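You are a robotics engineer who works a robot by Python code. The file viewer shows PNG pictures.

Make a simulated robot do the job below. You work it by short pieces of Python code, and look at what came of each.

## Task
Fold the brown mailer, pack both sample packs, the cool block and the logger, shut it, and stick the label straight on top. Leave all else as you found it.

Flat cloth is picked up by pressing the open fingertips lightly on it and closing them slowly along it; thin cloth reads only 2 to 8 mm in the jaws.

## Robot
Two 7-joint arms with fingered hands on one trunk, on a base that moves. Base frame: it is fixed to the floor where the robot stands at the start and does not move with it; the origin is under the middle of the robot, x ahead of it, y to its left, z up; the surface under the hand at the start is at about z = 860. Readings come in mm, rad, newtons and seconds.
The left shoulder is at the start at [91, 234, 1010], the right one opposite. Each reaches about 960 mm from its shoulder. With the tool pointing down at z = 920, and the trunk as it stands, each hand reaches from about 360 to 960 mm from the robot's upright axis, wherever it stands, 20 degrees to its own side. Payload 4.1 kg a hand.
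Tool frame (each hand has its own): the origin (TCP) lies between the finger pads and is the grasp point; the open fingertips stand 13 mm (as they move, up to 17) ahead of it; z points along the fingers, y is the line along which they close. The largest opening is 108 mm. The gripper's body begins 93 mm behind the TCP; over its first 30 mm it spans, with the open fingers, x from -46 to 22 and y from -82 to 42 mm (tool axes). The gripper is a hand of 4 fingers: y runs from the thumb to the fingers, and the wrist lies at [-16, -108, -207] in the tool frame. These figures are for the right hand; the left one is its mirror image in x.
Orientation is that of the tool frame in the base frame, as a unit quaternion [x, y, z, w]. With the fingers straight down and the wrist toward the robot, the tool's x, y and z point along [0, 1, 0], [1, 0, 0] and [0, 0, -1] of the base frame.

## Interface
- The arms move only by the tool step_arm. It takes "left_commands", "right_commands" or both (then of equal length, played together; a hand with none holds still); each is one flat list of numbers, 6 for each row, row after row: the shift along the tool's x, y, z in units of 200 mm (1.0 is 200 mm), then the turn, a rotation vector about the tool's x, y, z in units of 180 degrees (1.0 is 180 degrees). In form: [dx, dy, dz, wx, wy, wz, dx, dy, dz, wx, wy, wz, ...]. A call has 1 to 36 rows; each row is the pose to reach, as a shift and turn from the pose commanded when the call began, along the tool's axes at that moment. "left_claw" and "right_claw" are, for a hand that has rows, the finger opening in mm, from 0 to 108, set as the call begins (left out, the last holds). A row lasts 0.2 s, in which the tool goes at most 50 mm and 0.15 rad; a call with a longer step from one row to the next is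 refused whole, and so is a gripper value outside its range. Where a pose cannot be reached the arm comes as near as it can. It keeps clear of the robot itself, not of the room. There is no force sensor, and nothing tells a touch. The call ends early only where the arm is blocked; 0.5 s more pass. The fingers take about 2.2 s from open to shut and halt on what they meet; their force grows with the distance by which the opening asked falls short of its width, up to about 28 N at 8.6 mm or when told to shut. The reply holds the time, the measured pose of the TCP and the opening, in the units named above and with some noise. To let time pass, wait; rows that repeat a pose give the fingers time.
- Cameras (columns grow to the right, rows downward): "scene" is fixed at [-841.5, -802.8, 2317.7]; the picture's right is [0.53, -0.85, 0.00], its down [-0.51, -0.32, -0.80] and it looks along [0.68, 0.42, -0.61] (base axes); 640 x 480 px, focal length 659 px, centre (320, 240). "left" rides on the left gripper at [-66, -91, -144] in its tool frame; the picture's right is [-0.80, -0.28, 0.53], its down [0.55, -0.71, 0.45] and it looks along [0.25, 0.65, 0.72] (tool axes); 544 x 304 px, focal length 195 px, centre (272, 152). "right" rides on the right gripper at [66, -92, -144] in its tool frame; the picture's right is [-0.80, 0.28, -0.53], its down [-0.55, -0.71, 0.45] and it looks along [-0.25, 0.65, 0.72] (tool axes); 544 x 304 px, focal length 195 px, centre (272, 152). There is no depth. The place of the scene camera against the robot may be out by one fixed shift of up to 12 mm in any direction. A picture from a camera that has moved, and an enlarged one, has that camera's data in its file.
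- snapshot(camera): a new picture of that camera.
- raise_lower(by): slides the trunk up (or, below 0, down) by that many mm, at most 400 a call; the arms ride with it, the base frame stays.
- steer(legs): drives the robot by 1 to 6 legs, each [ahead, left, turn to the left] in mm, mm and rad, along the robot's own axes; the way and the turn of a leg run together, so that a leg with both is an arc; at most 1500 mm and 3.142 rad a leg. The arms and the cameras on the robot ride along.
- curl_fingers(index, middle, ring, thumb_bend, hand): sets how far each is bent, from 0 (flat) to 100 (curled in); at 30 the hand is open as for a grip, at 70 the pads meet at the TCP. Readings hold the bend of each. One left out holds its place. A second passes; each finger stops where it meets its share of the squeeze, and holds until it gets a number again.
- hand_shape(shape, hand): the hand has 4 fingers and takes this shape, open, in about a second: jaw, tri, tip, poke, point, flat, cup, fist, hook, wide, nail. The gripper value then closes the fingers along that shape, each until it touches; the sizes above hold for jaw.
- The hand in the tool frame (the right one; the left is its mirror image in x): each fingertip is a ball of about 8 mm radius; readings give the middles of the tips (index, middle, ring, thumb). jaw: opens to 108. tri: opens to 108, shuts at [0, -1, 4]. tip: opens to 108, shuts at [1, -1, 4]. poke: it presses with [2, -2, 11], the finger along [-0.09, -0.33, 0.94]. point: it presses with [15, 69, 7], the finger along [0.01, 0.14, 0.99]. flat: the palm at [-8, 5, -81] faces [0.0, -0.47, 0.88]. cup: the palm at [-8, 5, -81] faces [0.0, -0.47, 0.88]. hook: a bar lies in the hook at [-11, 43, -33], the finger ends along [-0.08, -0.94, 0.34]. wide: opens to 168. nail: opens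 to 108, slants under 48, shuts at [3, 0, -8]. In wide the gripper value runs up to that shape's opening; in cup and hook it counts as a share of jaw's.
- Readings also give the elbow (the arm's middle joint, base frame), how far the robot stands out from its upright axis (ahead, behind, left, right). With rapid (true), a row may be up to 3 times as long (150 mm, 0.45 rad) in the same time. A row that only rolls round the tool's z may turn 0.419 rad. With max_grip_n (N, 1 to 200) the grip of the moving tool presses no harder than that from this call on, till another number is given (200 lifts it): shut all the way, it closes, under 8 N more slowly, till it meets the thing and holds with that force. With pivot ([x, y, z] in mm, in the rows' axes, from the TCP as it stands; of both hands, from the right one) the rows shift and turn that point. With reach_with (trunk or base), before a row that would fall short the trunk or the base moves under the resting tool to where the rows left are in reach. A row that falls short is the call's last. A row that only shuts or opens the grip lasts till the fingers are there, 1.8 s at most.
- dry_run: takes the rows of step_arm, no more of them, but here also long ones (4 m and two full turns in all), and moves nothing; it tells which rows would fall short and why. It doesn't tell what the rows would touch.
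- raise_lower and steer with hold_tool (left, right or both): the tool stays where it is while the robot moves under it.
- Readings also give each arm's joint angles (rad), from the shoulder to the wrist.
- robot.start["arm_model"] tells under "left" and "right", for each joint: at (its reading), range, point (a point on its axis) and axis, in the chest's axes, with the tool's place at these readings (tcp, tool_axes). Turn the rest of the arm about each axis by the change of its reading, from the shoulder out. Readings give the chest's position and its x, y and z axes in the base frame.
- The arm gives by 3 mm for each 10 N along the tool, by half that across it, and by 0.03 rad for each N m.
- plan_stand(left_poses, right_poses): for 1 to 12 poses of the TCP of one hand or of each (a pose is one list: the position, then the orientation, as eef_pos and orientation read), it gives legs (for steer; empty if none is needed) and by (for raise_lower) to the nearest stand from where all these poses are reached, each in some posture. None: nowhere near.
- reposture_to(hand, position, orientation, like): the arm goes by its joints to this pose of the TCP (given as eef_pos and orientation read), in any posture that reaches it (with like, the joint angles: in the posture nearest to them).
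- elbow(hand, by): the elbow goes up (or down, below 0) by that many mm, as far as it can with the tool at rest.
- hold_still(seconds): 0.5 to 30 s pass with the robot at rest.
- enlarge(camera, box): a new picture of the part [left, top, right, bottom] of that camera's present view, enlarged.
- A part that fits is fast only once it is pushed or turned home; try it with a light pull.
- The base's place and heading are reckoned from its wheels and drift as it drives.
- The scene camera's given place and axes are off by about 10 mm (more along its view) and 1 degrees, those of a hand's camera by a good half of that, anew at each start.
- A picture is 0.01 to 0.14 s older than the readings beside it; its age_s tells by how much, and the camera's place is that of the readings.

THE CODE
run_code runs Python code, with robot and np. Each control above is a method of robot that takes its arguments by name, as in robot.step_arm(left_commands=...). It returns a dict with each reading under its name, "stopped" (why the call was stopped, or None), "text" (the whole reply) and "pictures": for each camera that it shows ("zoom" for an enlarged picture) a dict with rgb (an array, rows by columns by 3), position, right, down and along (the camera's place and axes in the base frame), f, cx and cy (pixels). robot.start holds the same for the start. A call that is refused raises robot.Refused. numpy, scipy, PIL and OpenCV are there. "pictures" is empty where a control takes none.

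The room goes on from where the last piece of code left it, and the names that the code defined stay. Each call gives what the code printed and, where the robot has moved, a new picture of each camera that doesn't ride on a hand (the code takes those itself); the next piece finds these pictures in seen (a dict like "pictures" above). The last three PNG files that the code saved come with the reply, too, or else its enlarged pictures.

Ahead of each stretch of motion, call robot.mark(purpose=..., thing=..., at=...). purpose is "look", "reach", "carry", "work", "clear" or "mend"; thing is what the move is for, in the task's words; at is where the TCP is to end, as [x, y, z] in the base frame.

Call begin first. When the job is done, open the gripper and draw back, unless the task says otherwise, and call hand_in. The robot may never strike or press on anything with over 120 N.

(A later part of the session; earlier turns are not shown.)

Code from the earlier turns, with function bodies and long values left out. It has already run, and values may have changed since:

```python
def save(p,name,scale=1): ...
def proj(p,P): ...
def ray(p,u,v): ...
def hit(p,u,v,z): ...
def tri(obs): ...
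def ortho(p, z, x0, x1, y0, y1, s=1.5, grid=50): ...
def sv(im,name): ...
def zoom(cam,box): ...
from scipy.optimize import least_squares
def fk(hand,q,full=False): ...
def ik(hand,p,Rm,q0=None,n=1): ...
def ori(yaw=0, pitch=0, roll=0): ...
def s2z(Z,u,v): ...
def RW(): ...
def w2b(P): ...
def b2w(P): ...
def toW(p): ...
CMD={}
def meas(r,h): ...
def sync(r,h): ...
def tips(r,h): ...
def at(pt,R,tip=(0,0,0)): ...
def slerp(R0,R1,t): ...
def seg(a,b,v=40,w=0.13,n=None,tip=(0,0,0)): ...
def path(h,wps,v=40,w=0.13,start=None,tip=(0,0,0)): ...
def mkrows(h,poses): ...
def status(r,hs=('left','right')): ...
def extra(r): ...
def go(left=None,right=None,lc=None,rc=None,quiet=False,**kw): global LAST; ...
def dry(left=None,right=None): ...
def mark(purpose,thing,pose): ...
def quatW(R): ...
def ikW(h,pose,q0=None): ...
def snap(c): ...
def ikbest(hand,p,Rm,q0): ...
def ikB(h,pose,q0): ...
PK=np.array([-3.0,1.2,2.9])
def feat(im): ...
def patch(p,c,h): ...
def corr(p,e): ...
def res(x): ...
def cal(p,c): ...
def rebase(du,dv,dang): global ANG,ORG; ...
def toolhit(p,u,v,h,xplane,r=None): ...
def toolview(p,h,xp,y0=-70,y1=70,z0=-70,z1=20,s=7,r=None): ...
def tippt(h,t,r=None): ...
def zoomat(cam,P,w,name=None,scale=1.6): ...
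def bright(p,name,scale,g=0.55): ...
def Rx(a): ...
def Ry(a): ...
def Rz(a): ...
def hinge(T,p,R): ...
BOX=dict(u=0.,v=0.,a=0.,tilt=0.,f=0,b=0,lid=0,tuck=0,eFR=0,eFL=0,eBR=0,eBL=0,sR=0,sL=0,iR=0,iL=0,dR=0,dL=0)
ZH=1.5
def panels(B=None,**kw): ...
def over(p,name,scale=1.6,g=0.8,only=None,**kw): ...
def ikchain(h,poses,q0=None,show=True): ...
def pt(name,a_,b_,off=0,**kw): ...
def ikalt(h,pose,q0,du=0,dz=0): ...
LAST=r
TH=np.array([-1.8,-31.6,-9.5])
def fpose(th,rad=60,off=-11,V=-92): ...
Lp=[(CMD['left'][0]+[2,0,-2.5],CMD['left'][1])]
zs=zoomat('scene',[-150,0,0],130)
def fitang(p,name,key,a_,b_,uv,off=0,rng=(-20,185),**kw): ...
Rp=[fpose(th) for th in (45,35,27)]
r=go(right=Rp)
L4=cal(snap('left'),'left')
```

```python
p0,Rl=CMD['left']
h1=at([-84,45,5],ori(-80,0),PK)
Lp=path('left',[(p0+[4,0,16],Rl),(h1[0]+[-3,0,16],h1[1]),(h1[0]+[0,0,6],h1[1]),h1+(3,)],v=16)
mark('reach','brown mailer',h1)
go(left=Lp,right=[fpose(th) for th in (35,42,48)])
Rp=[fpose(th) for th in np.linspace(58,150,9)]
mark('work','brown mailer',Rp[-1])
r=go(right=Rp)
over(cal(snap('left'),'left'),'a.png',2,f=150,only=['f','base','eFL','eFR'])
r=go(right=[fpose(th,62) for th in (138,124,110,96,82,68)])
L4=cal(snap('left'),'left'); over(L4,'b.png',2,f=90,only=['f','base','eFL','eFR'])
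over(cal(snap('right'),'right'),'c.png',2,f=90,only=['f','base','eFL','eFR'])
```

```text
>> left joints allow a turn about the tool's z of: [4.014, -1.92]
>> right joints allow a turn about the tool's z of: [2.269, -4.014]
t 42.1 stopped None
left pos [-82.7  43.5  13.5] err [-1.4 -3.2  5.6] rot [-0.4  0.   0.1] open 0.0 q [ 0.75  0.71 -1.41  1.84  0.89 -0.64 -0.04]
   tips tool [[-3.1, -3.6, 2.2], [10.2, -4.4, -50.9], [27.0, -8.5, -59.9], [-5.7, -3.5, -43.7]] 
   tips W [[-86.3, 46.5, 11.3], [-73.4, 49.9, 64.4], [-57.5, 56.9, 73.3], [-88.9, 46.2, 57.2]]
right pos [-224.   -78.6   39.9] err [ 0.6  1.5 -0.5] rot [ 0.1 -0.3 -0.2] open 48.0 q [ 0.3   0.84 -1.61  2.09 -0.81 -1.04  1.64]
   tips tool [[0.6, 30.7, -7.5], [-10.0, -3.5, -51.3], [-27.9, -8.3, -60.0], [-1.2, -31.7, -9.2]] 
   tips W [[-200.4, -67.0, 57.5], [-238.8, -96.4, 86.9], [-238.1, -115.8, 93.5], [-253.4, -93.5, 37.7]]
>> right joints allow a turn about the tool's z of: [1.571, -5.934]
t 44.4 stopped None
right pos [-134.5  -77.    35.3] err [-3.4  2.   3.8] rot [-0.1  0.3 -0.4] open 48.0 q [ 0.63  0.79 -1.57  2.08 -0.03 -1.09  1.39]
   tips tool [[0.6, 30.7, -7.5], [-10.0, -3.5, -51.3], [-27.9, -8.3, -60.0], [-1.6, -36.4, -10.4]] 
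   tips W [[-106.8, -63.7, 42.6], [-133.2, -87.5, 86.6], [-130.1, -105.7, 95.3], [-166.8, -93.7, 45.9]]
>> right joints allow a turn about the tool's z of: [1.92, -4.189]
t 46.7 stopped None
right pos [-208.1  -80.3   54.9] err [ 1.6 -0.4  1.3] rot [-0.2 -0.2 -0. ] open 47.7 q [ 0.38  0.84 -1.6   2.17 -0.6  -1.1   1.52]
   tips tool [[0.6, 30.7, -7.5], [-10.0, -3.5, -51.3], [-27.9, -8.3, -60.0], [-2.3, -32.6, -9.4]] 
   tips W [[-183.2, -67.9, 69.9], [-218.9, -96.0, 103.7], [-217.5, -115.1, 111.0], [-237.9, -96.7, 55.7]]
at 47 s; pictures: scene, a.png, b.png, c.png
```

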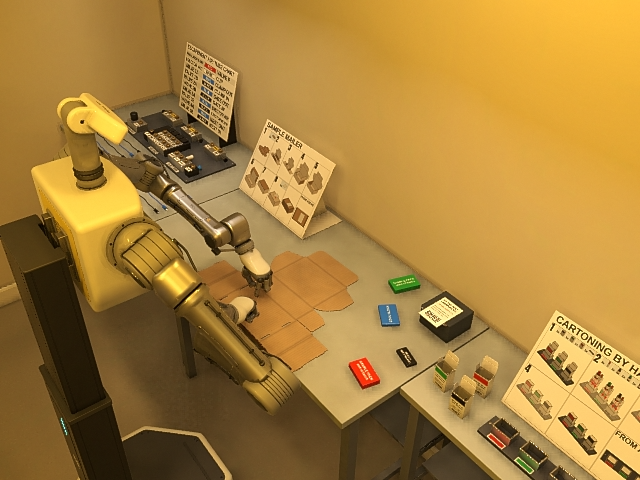

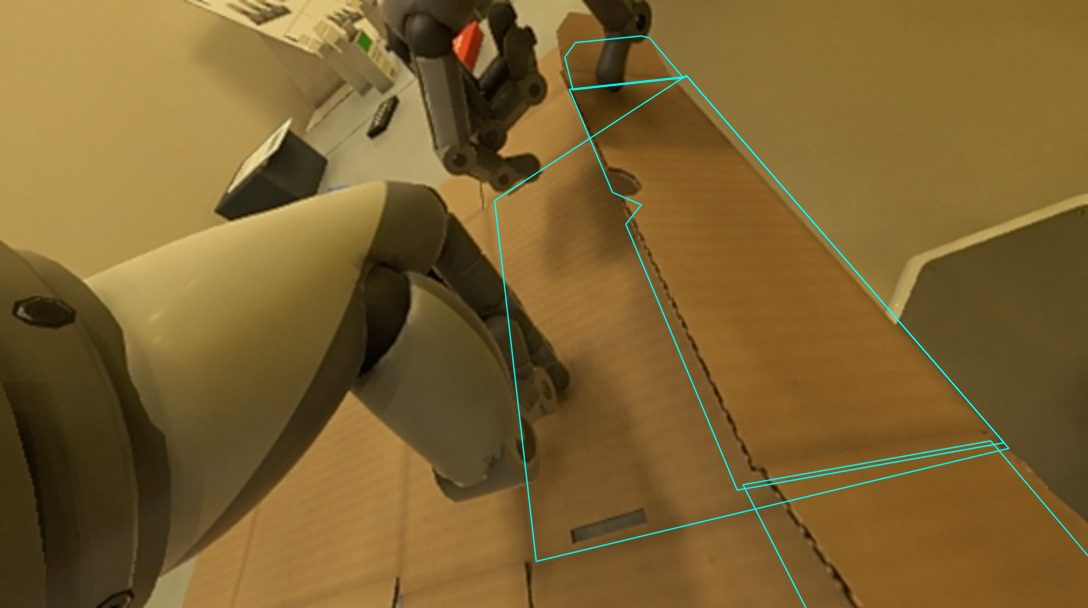

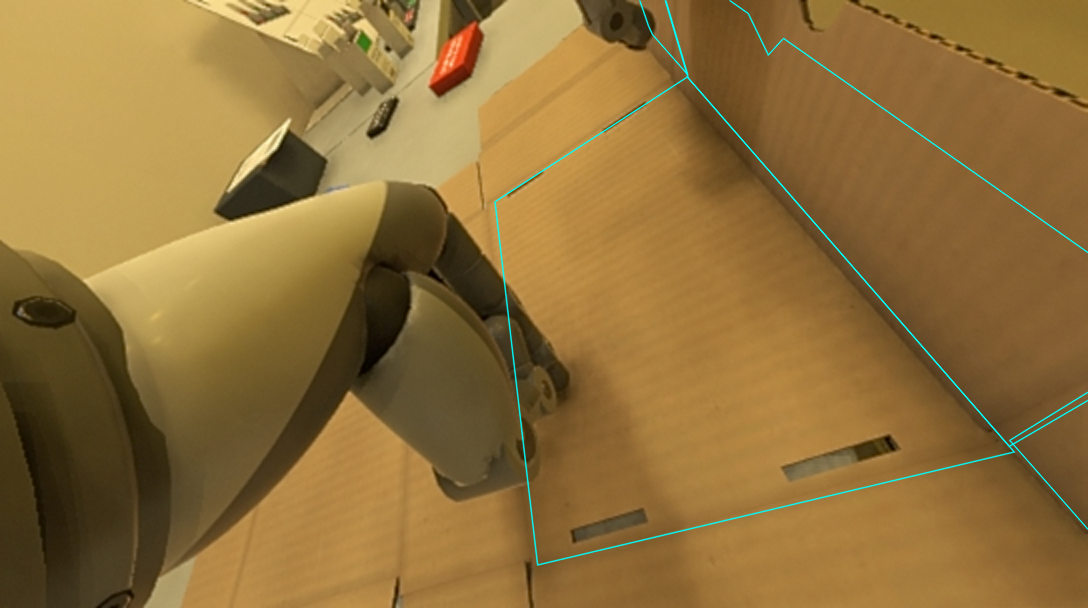

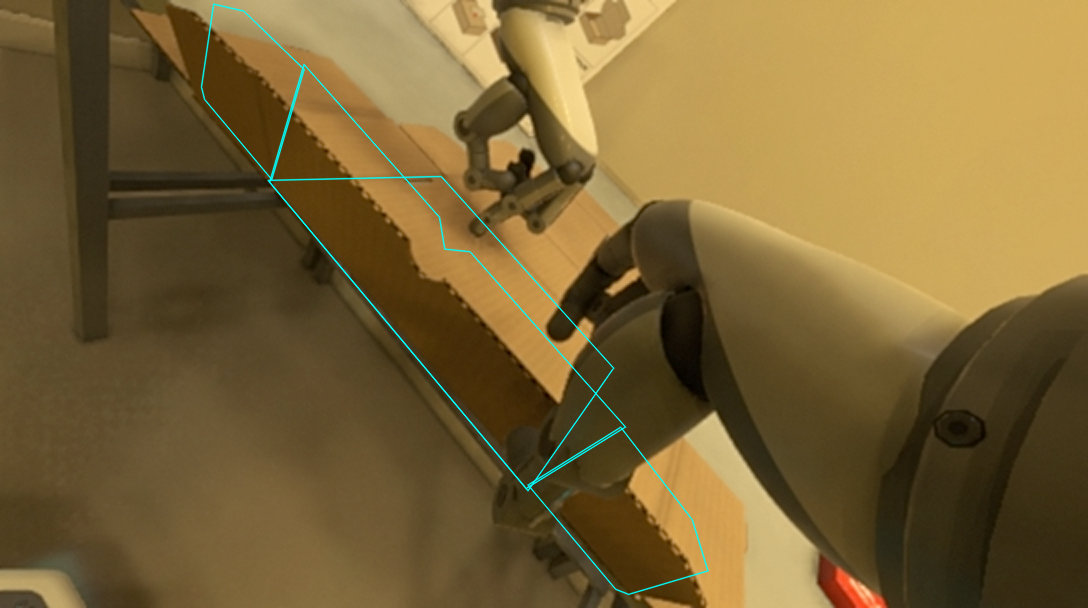

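```python
print('now',fitang(L4,'f','f',-151,11.5,np.array([852,1])/2))
Rn=cal(snap('right'),'right')
print('now R',fitang(Rn,'f','f',-151,11.5,np.array([408,239])/2),fitang(Rn,'f','f',-151,-11.5,np.array([445,279])/2))
print('max',fitang(L4,'f','f',-151,11.5,np.array([622,196])/2),fitang(L4,'f','f',-151,-11.5,np.array([608,169])/2),fitang(L4,'f','f',-151,115,np.array([752,470])/2))
zr=zoomat('right',tips(LAST,'right')[3],120); bright(zr,'a.png',2)
print(tips(LAST,'right')[3], pt('f',-138,-95,-11,f=68))
```

```text
now (np.float64(76.0), np.float64(1.2))
now R (np.float64(74.5), np.float64(7.2)) (np.float64(74.5), np.float64(7.8))
max (np.float64(140.0), np.float64(6.9)) (np.float64(142.0), np.float64(5.1)) (np.float64(142.5), np.float64(7.9))
[-237.87869032  -96.65394663   55.72461791] [-238.74998668  -98.39525418   54.86472646]
at 47 s; pictures: a.png
```

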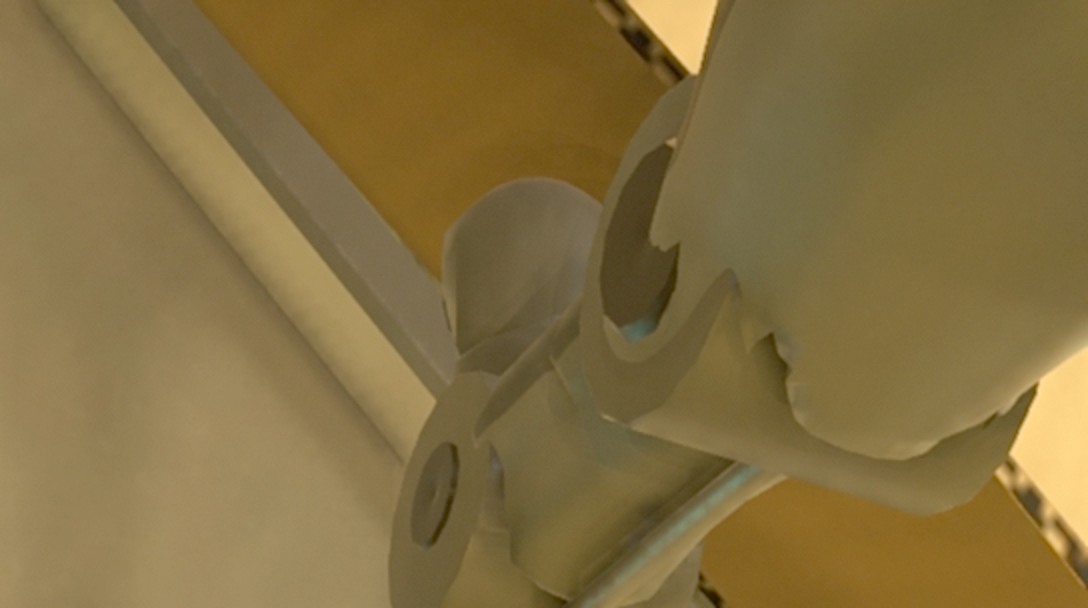

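```python
BOX.update(f=75)
SIc=cal(zoom('scene',[330,255,530,430]),'scene')
sv(ortho(SIc,0,-200,450,-800,-120,1.5),'a.png')
save(SIc,'b.png',1.6)
```

```text
at 47 s; pictures: a.png, b.png
```

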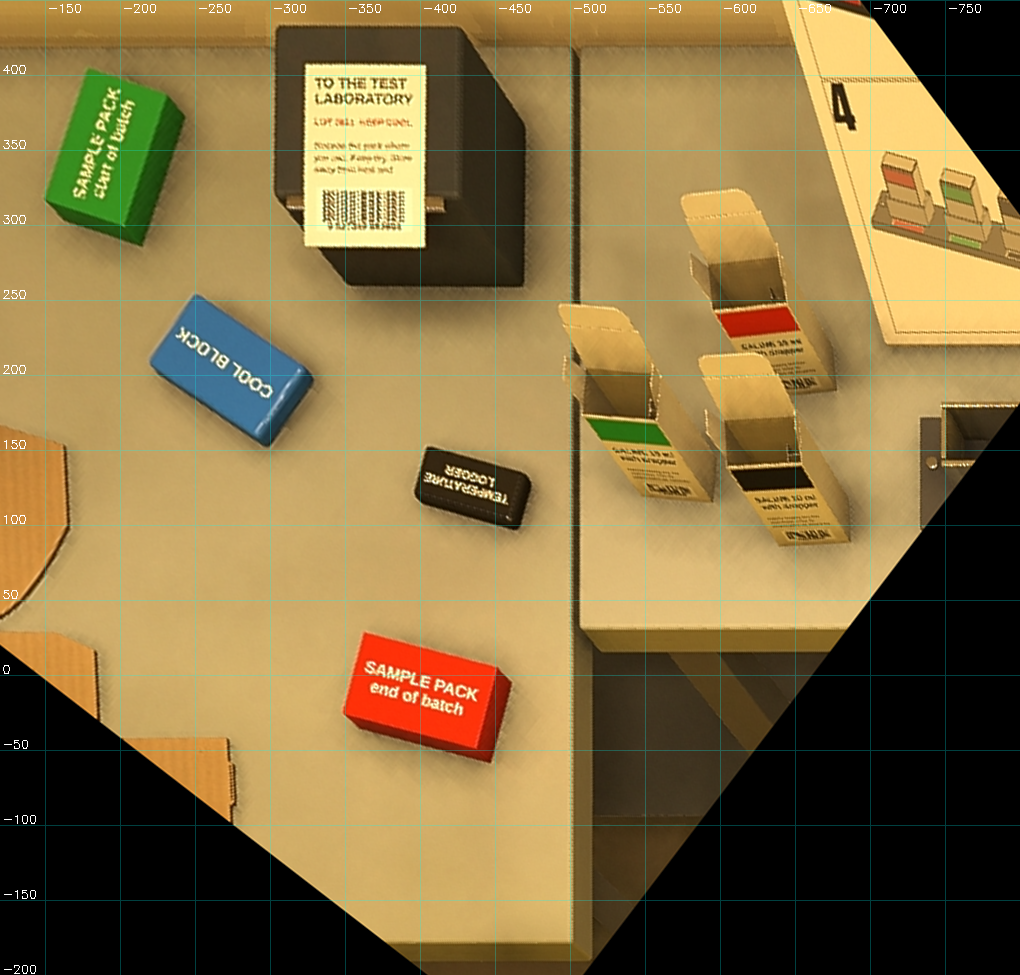

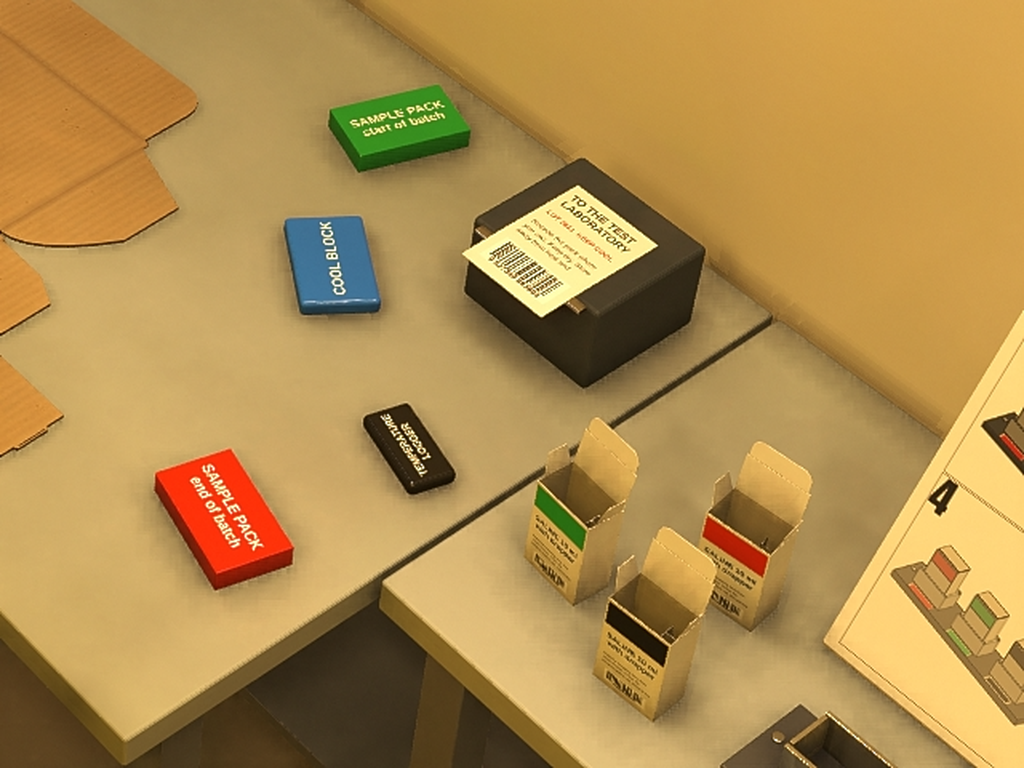

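```python
p0,Rl=CMD['left']; pr,Rr=CMD['right']
Lp=seg(CMD['left'],(p0+[-11,0,0],Rl),n=3)+[(p0+[-10,0,8],Rl),(p0+[-6,8,30],Rl),(p0+[5,35,60],Rl),(p0+[25,70,75],Rl)]
Rp=seg(CMD['right'],(pr+[-6,-8,30],Rr),n=2)+seg((pr+[-6,-8,30],Rr),(pr+[5,-60,70],ori(45,10)),n=5)
mark('clear','brown mailer',Lp[-1])
go(left=Lp,right=Rp,quiet=True)
r=robot.hand_shape(shape='point',hand='left'); r=robot.hand_shape(shape='poke',hand='right'); LAST=r
BOX.update(u=-140)
PKR=np.array([3.0,1.2,2.9]); PTL=np.array([-15.,68,-1])
pL=at([35,205,45],ori(-90,28),PTL); pR=at([-198,-245,28],ori(90,0),PKR)
Lp=path('left',[(CMD['left'][0]+[35,80,10],ori(-85,10)),pL],v=30)
Rp=path('right',[at([-198,-235,105],ori(80,3),PKR),pR],v=28)
dry(Lp,Rp); ikchain('left',[pL]); ikchain('right',[pR],q0=[0.3,0.8,-0.6,1.8,1.2,-0.8,-0.9])
status(r)
```

```text
>> left joints allow a turn about the tool's z of: [4.014, -2.443]
>> right joints allow a turn about the tool's z of: [2.094, -4.014]
dry: every row is in reach
left fingertips at the last pose, as now bent (base frame): [[567.0, 312.0, 899.0], [624.0, 393.0, 918.0], [640.0, 392.0, 923.0], [585.0, 351.0, 909.0]]
right fingertips at the last pose, as now bent (base frame): [[201.0, -31.0, 886.0], [209.0, -45.0, 940.0], [224.0, -53.0, 947.0], [194.0, -36.0, 935.0]]
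   [ 50. 265.  12.] e0 margin 0.55 j6 [ 0.69  0.56 -0.45  0.67  1.96 -1.45 -1.84]
   [-195. -246.   31.] e0 margin 0.41 j4 [ 0.13  1.02 -0.71  2.11  1.32 -1.   -0.91]
t 52.5 stopped None
left pos [-57.  118.3  76.4] err [-0.7  1.6 -6.5] rot [0.7 0.1 0.2] open 0.0 q [ 0.86  0.93 -1.4   1.97  1.11 -0.62 -0.13]
   tips tool [[-14.9, 67.6, -0.3], [11.4, -8.1, -60.4], [27.3, -10.0, -68.1], [-10.6, 33.1, -29.0]] 
   tips W [[-59.7, 49.1, 75.9], [-47.1, 127.6, 136.9], [-31.8, 132.2, 144.6], [-61.5, 83.5, 105.0]]
right pos [-204.  -139.7  123.4] err [ 0.6  0.2 -0.2] rot [ 0.1 -0.  -0.3] open 0.0 q [ 0.59  1.2  -1.66  2.37 -0.36 -0.71  1.33]
   tips tool [[2.7, 5.6, 5.1], [-9.7, -3.2, -49.3], [-27.0, -6.7, -55.9], [6.7, -1.0, -44.1]] 
   tips W [[-201.4, -133.2, 119.4], [-205.6, -154.8, 171.4], [-196.7, -170.4, 177.3], [-214.9, -141.0, 166.6]]
at 53 s; pictures: scene
```

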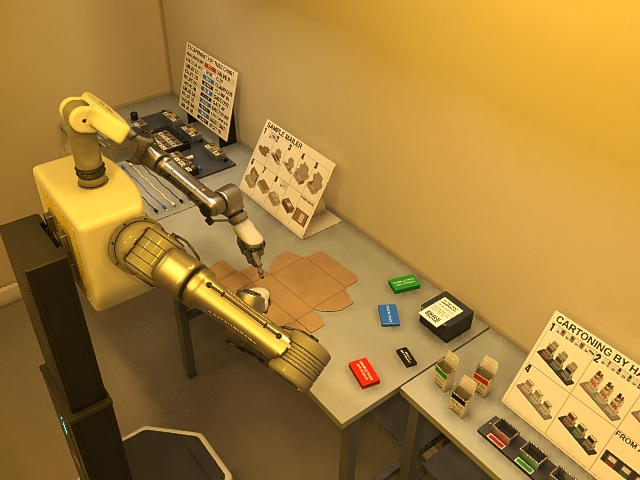

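```python
sync(LAST,'left')
Lp=path('left',[(CMD['left'][0]+[35,80,10],ori(-85,10)),pL],v=30)
Rp=path('right',[at([-198,-235,105],ori(80,3),PKR),pR],v=28)
mark('reach','brown mailer',pL)
r=go(left=Lp,right=Rp); print(r['left_elbow'],b2w(r['left_elbow']),b2w(r['right_elbow']))
over(cal(snap('left'),'left'),'a.png',2); over(cal(snap('right'),'right'),'b.png',2)
zs=zoomat('scene',[-80,0,0],190); over(zs,'c.png')
```

```text
>> left joints allow a turn about the tool's z of: [0.0, -1.745]
>> right joints allow a turn about the tool's z of: [3.316, -4.363]
t 55.2 stopped None
left pos [ 50.3 264.5   9.8] err [ 0.3 -0.  -2.4] rot [-0.2  0.1 -0.1] open 0.0 q [ 0.76  0.63 -0.79  0.64  2.29 -1.37 -1.92]
   tips tool [[-14.6, 68.4, 0.1], [11.4, -8.1, -60.4], [27.3, -10.0, -68.1], [-10.6, 33.1, -29.0]] 
   tips W [[35.7, 204.2, 42.1], [61.9, 300.2, 59.2], [77.8, 305.5, 65.0], [39.8, 249.1, 51.0]]
right pos [-193.2 -245.    32.6] err [1.8 1.2 1.7] rot [-0.   0.2 -0.1] open 0.0 q [ 1.07  1.19 -2.17  1.9  -0.16  0.15  0.82]
   tips tool [[1.7, 1.1, 4.2], [-9.8, -4.4, -49.5], [-26.2, -6.9, -60.0], [6.3, -3.0, -43.8]] 
   tips W [[-194.9, -243.9, 28.4], [-183.2, -249.4, 82.1], [-166.8, -251.9, 92.5], [-199.3, -247.9, 76.4]]
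[404.5, 598.2, 1198.3] [-216.90829611  421.65774579  338.3       ] [-279.58647185 -540.05956002  506.8       ]
at 55 s; pictures: scene, a.png, b.png, c.png
```

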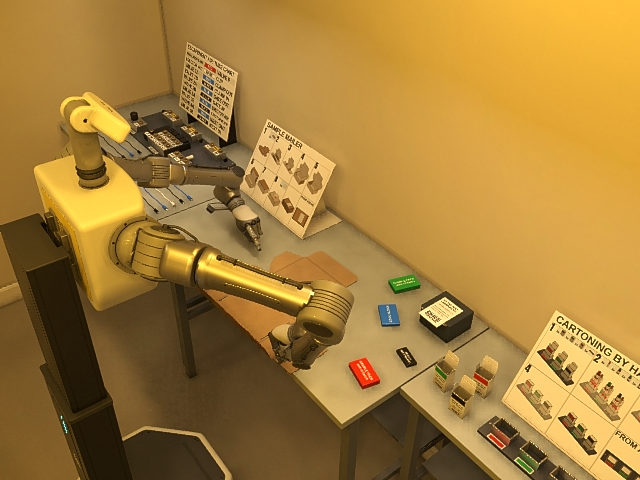

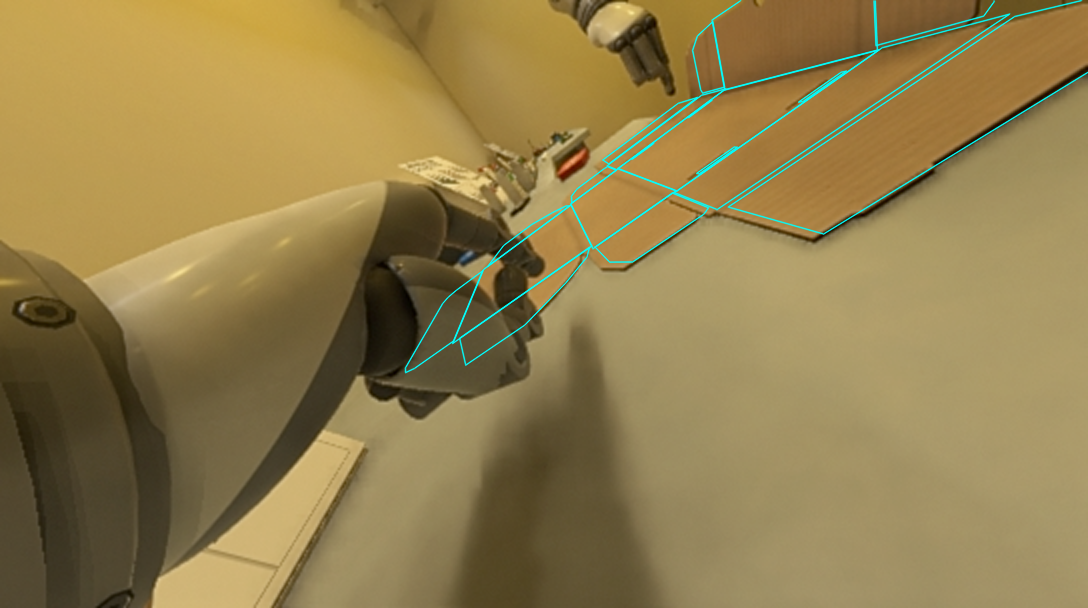

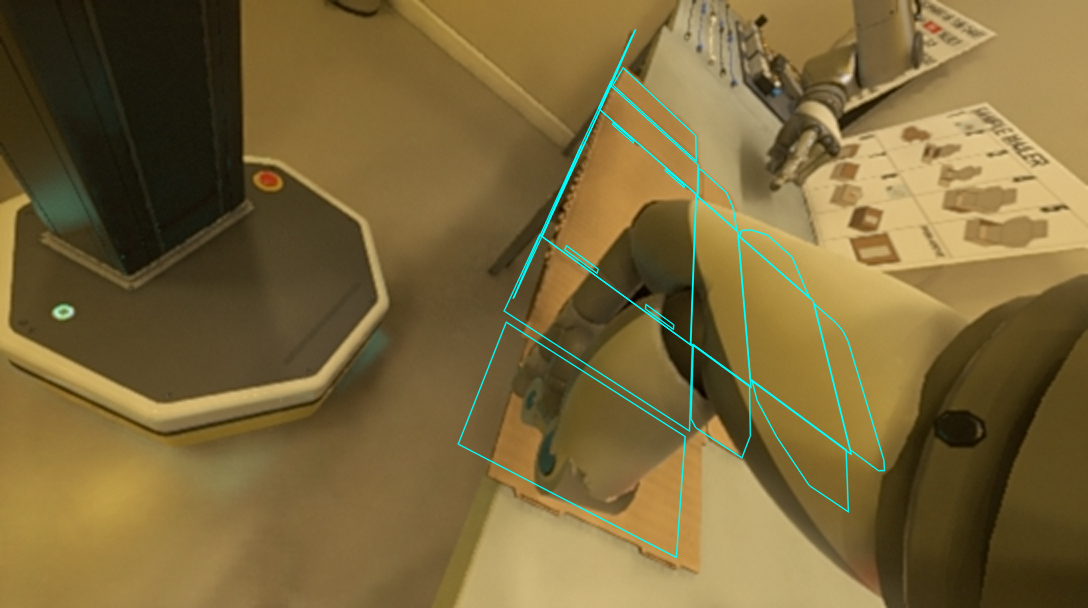

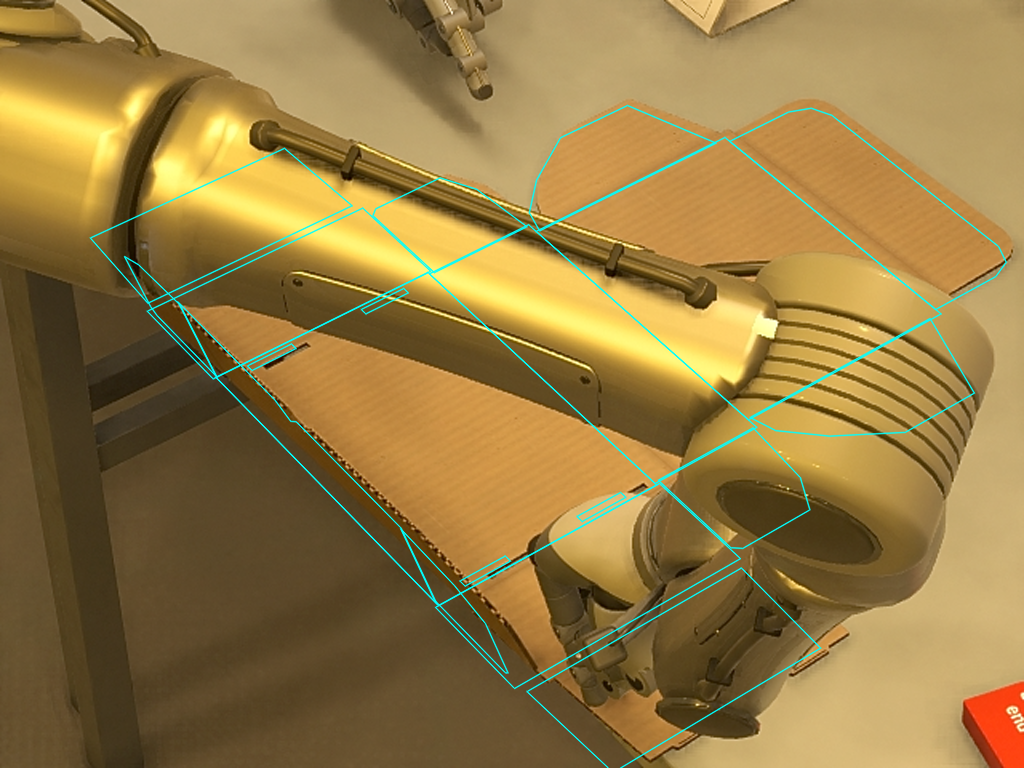

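```python
Rn=cal(snap('right'),'right'); Ln=cal(snap('left'),'left')
def fitbox(obs,keys=('u','v','a'),**kw):
    def f(x):
        d={**kw,**dict(zip(keys,x))}; o=[]
        for p,name,a_,b_,uv in obs:
            X=pt(name,a_,b_,1.5,**d); oo,dd=ray(p,*uv); o+=list(np.cross(X-oo,dd))
        return o
    s=least_squares(f,[kw.get(k,BOX[k]) for k in keys]); print(dict(zip(keys,s.x.round(1))),'res',np.linalg.norm(s.fun.reshape(-1,3),axis=1).round(1))
    return dict(zip(keys,s.x))
A=lambda u,v,s=2: np.array([u,v])/s
d=fitbox([(Rn,'iR',-71,-272,A(490,476)),(Rn,'iR',71,-272,A(698,571)),(Ln,'iL',71,272,A(813,236)),(zs,'dL',271,172,A(632,99,1.6)),(zs,'base',-40.5,111,A(285,354,1.6))])
sv(ortho(Rn,3,-240,-40,-300,-100,4,10),'a.png')
```

```text
{'u': np.float64(-129.4), 'v': np.float64(-5.4), 'a': np.float64(2.6)} res [1.8 1.6 1.2 1.4 1. ]
at 55 s; pictures: a.png
```

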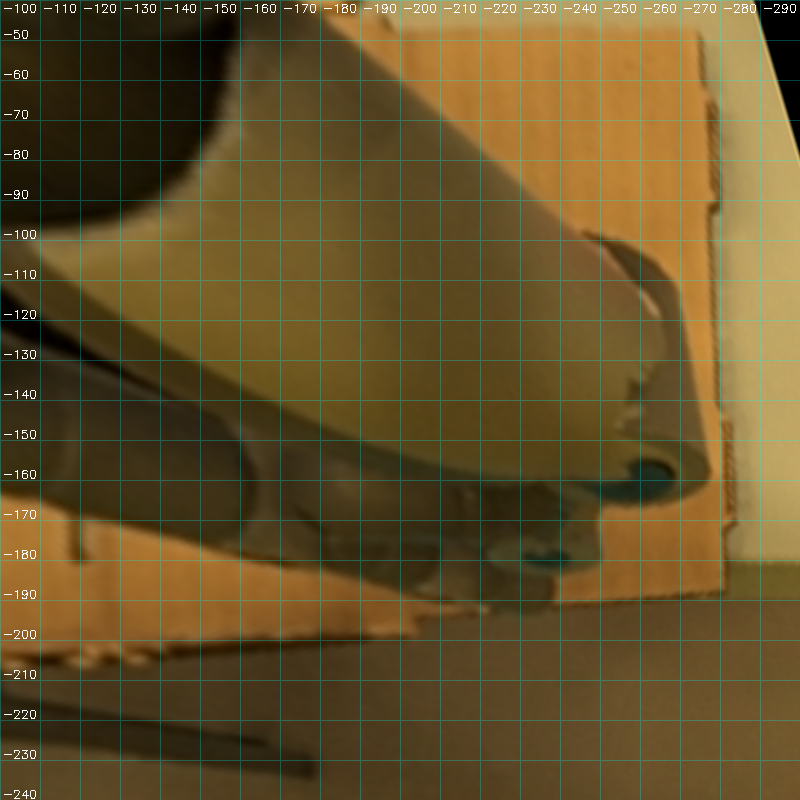

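```python
BOX.update(d)
Rr=ori(90,0)
Rp=path('right',[at([-184,-245,16],Rr,PKR),at([-184,-245,7],Rr,PKR)+(4.5,)],v=12)
mark('reach','brown mailer',Rp[-1]); go(right=Rp)
Rp=path('right',[at([-207,-245,7],Rr,PKR)],v=6)
mark('work','brown mailer',Rp[-1]); r=go(right=Rp)
Rn=cal(snap('right'),'right'); Ln=cal(snap('left'),'left')
over(Ln,'a.png',2,u=-142,a=0); sv(ortho(Rn,3,-240,-40,-300,-100,4,10),'b.png')
```

```text
>> right joints allow a turn about the tool's z of: [3.316, -4.363]
t 56.5 stopped None
right pos [-179.4 -245.3   14.4] err [1.6 0.9 4.5] rot [0.1 0.1 0. ] open 0.0 q [ 1.04  1.15 -2.14  1.82 -0.13  0.18  0.8 ]
   tips tool [[3.0, -0.9, 3.4], [-9.8, -4.4, -49.5], [-26.2, -6.9, -60.0], [6.2, -3.4, -44.6]] 
   tips W [[-182.4, -246.2, 11.0], [-169.5, -249.8, 63.9], [-153.0, -252.3, 74.3], [-185.5, -248.8, 59.0]]
>> right joints allow a turn about the tool's z of: [3.316, -4.363]
t 57.7 stopped None
right pos [-201.8 -243.9   12.8] err [2.2 2.3 2.9] rot [-0.   0.2 -0.1] open 0.0 q [ 1.    1.18 -2.13  1.87 -0.16  0.14  0.78]
   tips tool [[1.2, 0.7, 2.5], [-9.8, -4.4, -49.5], [-26.2, -6.9, -60.0], [6.2, -3.4, -44.6]] 
   tips W [[-203.0, -243.2, 10.3], [-191.8, -248.3, 62.3], [-175.3, -250.8, 72.7], [-207.8, -247.3, 57.4]]
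at 58 s; pictures: scene, a.png, b.png
```

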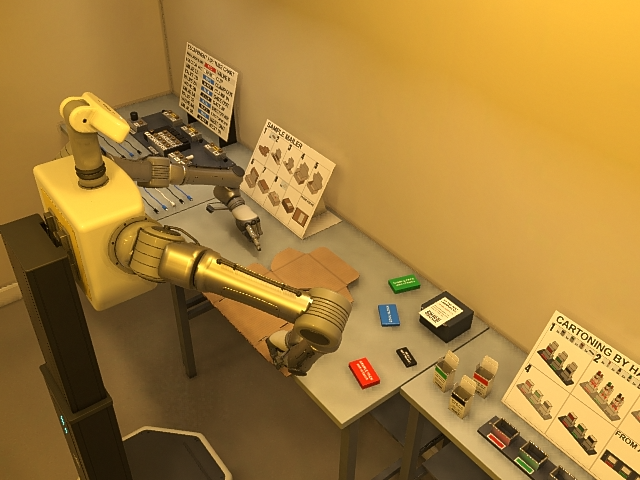

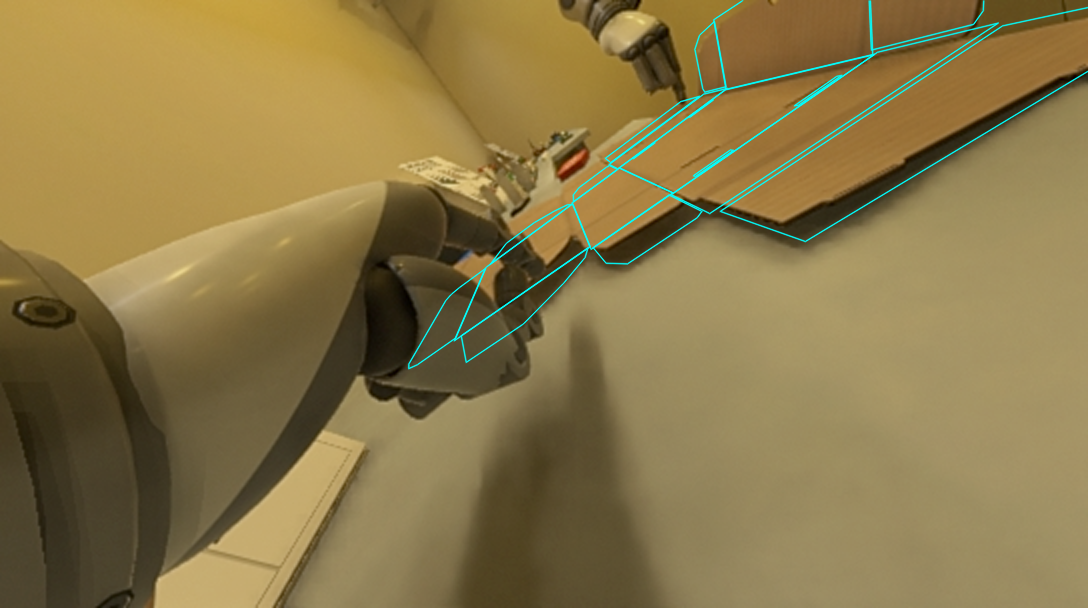

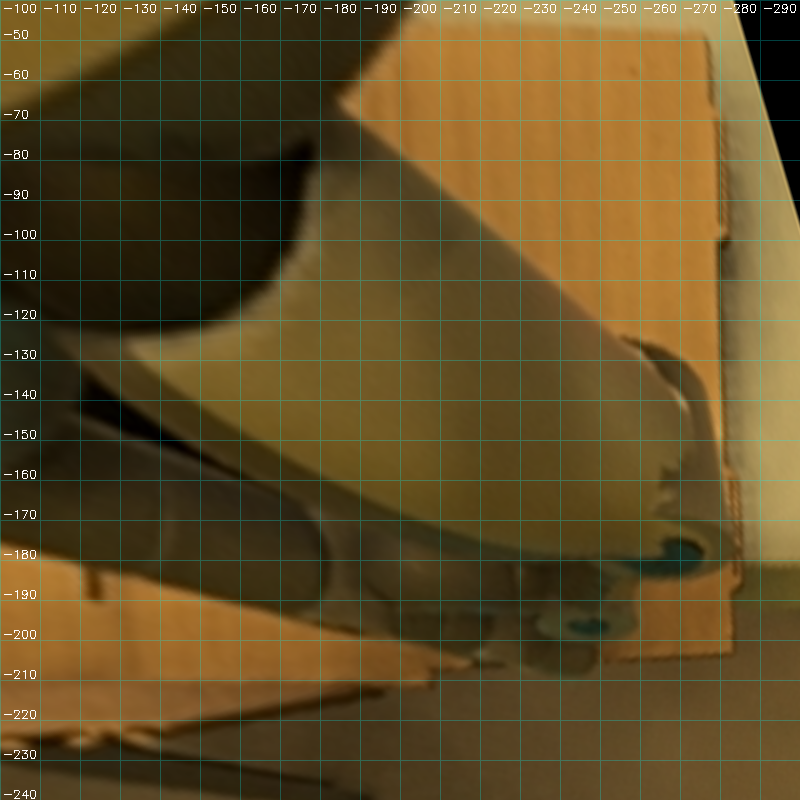

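```python
Rp=path('right',[at([-204.5,-245,0.5],Rr,PKR)],v=1.8)
mark('work','brown mailer',Rp[-1]); r=go(right=Rp)
Rn=cal(snap('right'),'right'); Ln=cal(snap('left'),'left')
over(Ln,'a.png',2,u=-140,v=-5,a=1.5,tilt=18); over(Rn,'b.png',2,u=-140,v=-5,a=1.5,tilt=18)
zs=zoomat('scene',[0,0,40],170); over(zs,'c.png',u=-140,v=-5,a=1.5,tilt=18)
```

```text
>> right joints allow a turn about the tool's z of: [3.491, -4.363]
t 58.8 stopped None
right pos [-200.7 -244.7    4.7] err [0.8 1.5 1.3] rot [-0.1  0.3 -0.1] open 0.0 q [ 0.99  1.16 -2.12  1.85 -0.15  0.14  0.78]
   tips tool [[1.9, 0.9, 3.3], [-9.8, -4.4, -49.5], [-26.2, -6.9, -60.0], [6.2, -3.4, -44.6]] 
   tips W [[-202.7, -243.8, 1.4], [-190.7, -249.1, 54.1], [-174.2, -251.6, 64.6], [-206.7, -248.0, 49.3]]
at 59 s; pictures: scene, a.png, b.png, c.png
```

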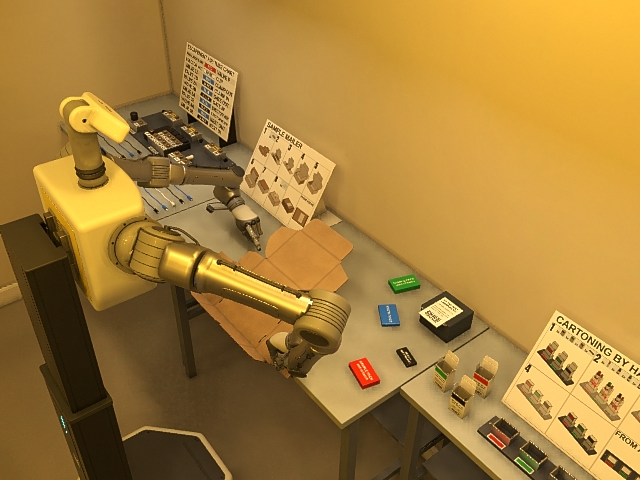

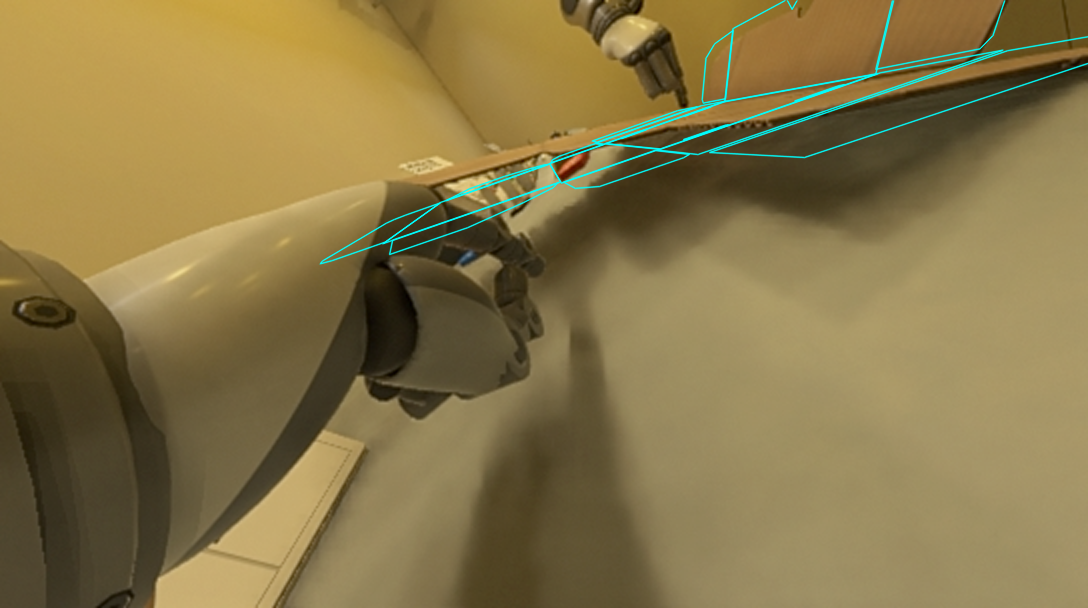

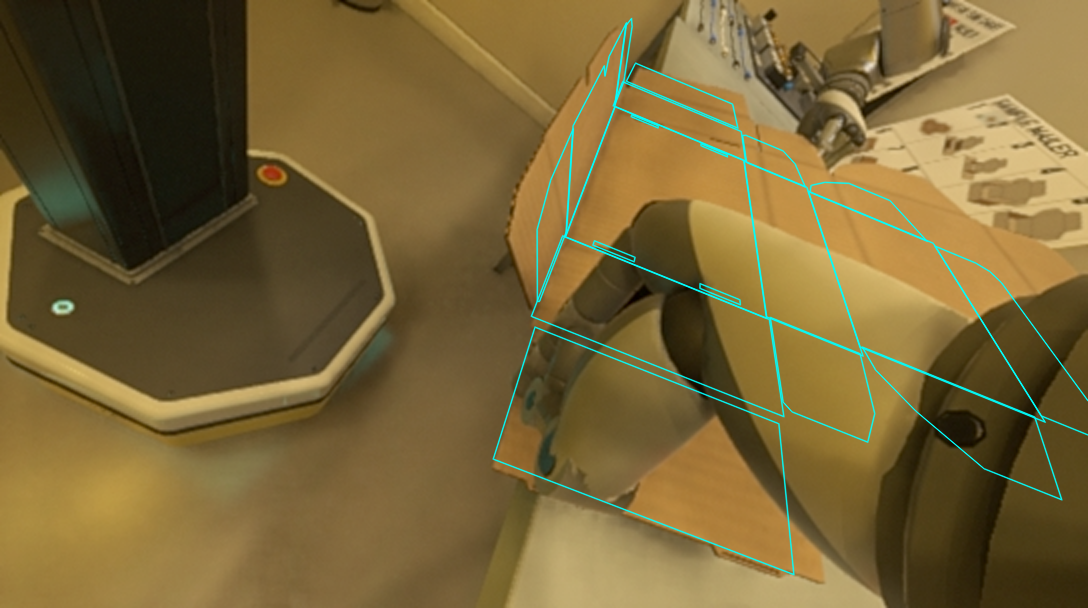

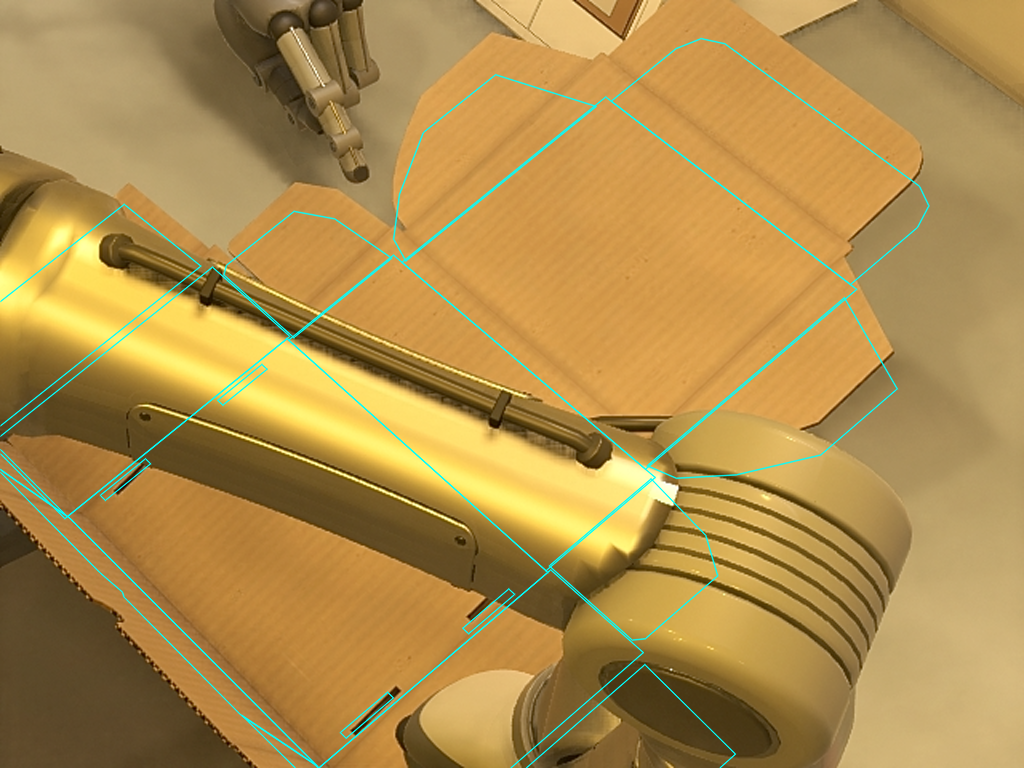

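```python
def panels(B=None,**kw):
    B=dict(B or BOX); B.update(kw)
    T=np.eye(4); T[:3,:3]=Rz(B['a']); T[:3,3]=[B['u'],B['v'],0]
    T=hinge(np.eye(4),[-179.5,0,0],Ry(-B['tilt']))@T
    o={}; HZ=B.get('hz',2.5)
    def add(n,T_,pts): o[n]=(T_,np.array([[p[0],p[1],ZH] for p in pts]))
    add('base',T,[(-76,-116.5),(76,-116.5),(76,116.5),(-76,116.5)])
    for i,(su,sv_) in enumerate([(1,1),(1,-1),(-1,1),(-1,-1)]): add('slot%d'%i,T,[(su*25,sv_*108.5),(su*56,sv_*108.5),(su*56,sv_*113.5),(su*25,sv_*113.5)])
    Tf=hinge(T,[-76,0,HZ],Ry(B['f'])); add('f',Tf,[(-76,-115),(-151,-115),(-151,-11),(-141,0),(-151,11),(-151,115),(-76,115)])
    Tb=hinge(T,[76,0,HZ],Ry(-B['b'])); add('b',Tb,[(76,-115),(151,-115),(151,115),(76,115)])
    Tl=hinge(Tb,[151,0,HZ],Ry(-B['lid'])); add('lid',Tl,[(151,-107),(301,-107),(301,107),(151,107)])
    Tt=hinge(Tl,[301,0,HZ],Ry(-B['tuck'])); add('tuck',Tt,[(301,-102),(350,-102),(364,-96),(370,-82),(370,82),(364,96),(350,102),(301,102)])
    for s,n in((1,'L'),(-1,'R')):
        for su,Tw,m in((-1,Tf,'F'),(1,Tb,'B')):
            add('e'+m+n,hinge(Tw,[0,s*114,HZ],Rx(s*B['e'+m+n])),[(su*79,s*114),(su*79,s*182),(su*84,s*186.5),(su*133,s*186.5),(su*145,s*163),(su*149,s*114)])
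        add('d'+n,hinge(Tl,[0,s*106,HZ],Rx(s*B['d'+n])),[(153,s*106),(158,s*124),(180,s*147),(217,s*172),(271,s*172),(293,s*106)])
        Ts=hinge(T,[0,s*116.5,HZ],Rx(s*B['s'+n])); add('s'+n,Ts,[(-78,s*116.5),(-78,s*192),(78,s*192),(78,s*116.5)])
        T1=hinge(Ts,[0,s*192,HZ],Rx(s*B['i'+n]/2)); T2=hinge(T1,[0,s*198,HZ],Rx(s*B['i'+n]/2))
        add('i'+n,T2,[(-74,s*198),(-71,s*272),(71,s*272),(74,s*198)])
    return o
S=lambda u,v: A(u,v,1.6)
d=fitbox([(zs,'dL',271,172,S(493,33)),(zs,'dR',271,-172,S(893,351)),(zs,'lid',301,107,S(604,53)),(zs,'lid',301,-107,S(851,243)),(zs,'eBL',133,186.5,S(296,183)),(zs,'iL',71,272,S(127,184)),(Rn,'iR',-71,-272,A(494,468)),(Rn,'iR',71,-272,A(823,582)),(zs,'base',-40.5,-111,S(372,710))],keys=('u','v','a','tilt','b','lid'),tilt=24,u=-140)
BOX.update(d); over(Ln,'a.png',2)
print(pt('b',76,100),pt('b',140,100),pt('eBL',140,170),pt('lid',175,100),pt('dL',175,140),pt('iL',71,272))
```

```text
{'u': np.float64(-134.7), 'v': np.float64(-8.2), 'a': np.float64(0.8), 'tilt': np.float64(24.3), 'b': np.float64(0.3), 'lid': np.float64(-0.5)} res [0.8 0.2 1.7 2.2 0.7 1.6 1.  1.1 0.7]
[-71.30041418  92.88573337  50.41834988] [-13.08180448  93.7760679   76.98526143] [-13.96959062 163.76929391  76.58507523] [18.84023716 94.26283923 91.30546833] [ 18.33293079 134.25896837  91.0767905 ] [-78.04388576 264.79946641  47.37859231]
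at 59 s; pictures: a.png
```

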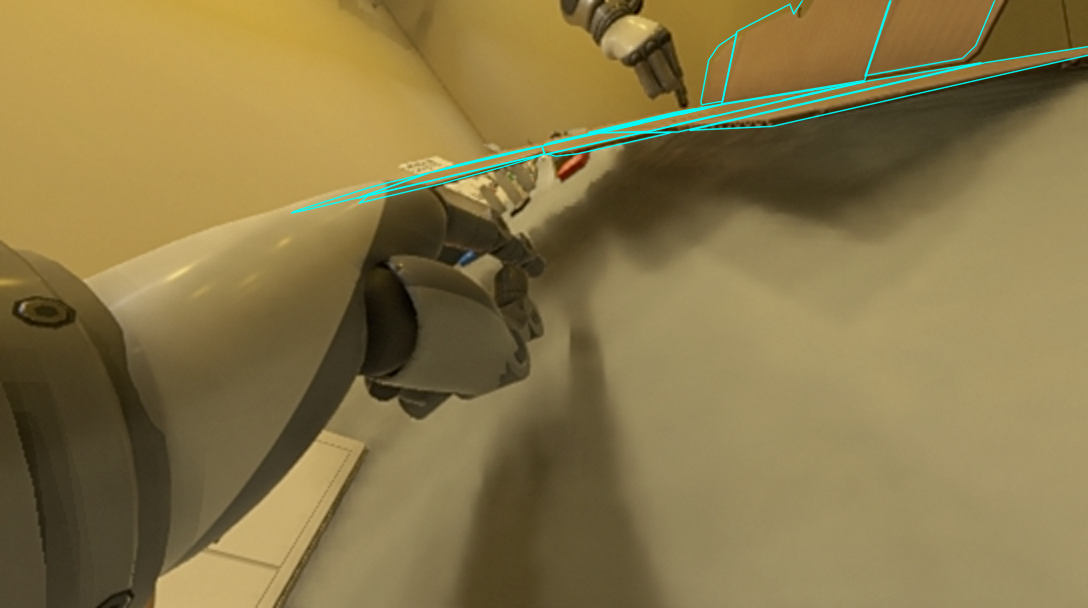

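```python
PTL=np.array([-14.8,68.,0.])
pL=at([24,100,30],ori(-90,22),PTL)
Lp=path('left',[at([26,185,32],ori(-90,23),PTL),pL],v=18,tip=PTL)
mark('reach','brown mailer',pL); go(left=Lp)
Rp=path('right',[at([-205,-245,8],Rr,PKR)+(2.5,),at([-205,-245,16],Rr,PKR)+(4,),at([-190,-235,60],Rr,PKR)+(22,)],v=20)
mark('clear','brown mailer',Rp[-1]); r=go(right=Rp)
Rn=cal(snap('right'),'right'); Ln=cal(snap('left'),'left')
over(Ln,'a.png',2); over(Rn,'b.png',2)
zs=zoomat('scene',[0,0,40],170); over(zs,'c.png')
```

```text
>> left joints allow a turn about the tool's z of: [1.92, -1.396]
t 61.4 stopped None
left pos [ 37.9 161.1   5.3] err [-0.9 -1.9  0.8] rot [-0.4 -0.2 -0.2] open 0.0 q [ 0.73  0.67 -0.96  1.1   2.19 -0.98 -1.62]
   tips tool [[-14.6, 68.4, 0.1], [11.4, -8.1, -60.4], [27.3, -10.0, -68.1], [-10.6, 33.1, -29.0]] 
   tips W [[23.0, 97.9, 31.3], [49.3, 191.6, 58.1], [65.2, 196.3, 64.5], [27.1, 141.6, 44.7]]
>> right joints allow a turn about the tool's z of: [2.443, -4.363]
t 64.4 stopped None
right pos [-185.9 -235.5   62.9] err [ 1.1  0.7 -0. ] rot [-0.1  0.3 -0.1] open 0.0 q [ 1.19  1.21 -2.24  1.97 -0.16  0.14  0.87]
   tips tool [[2.7, 0.1, 3.1], [-9.8, -4.4, -49.5], [-26.2, -6.9, -60.0], [6.2, -3.4, -44.6]] 
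   tips W [[-188.6, -235.4, 59.8], [-175.8, -239.9, 112.3], [-159.3, -242.4, 122.8], [-191.8, -238.9, 107.5]]
at 64 s; pictures: scene, a.png, b.png, c.png
```

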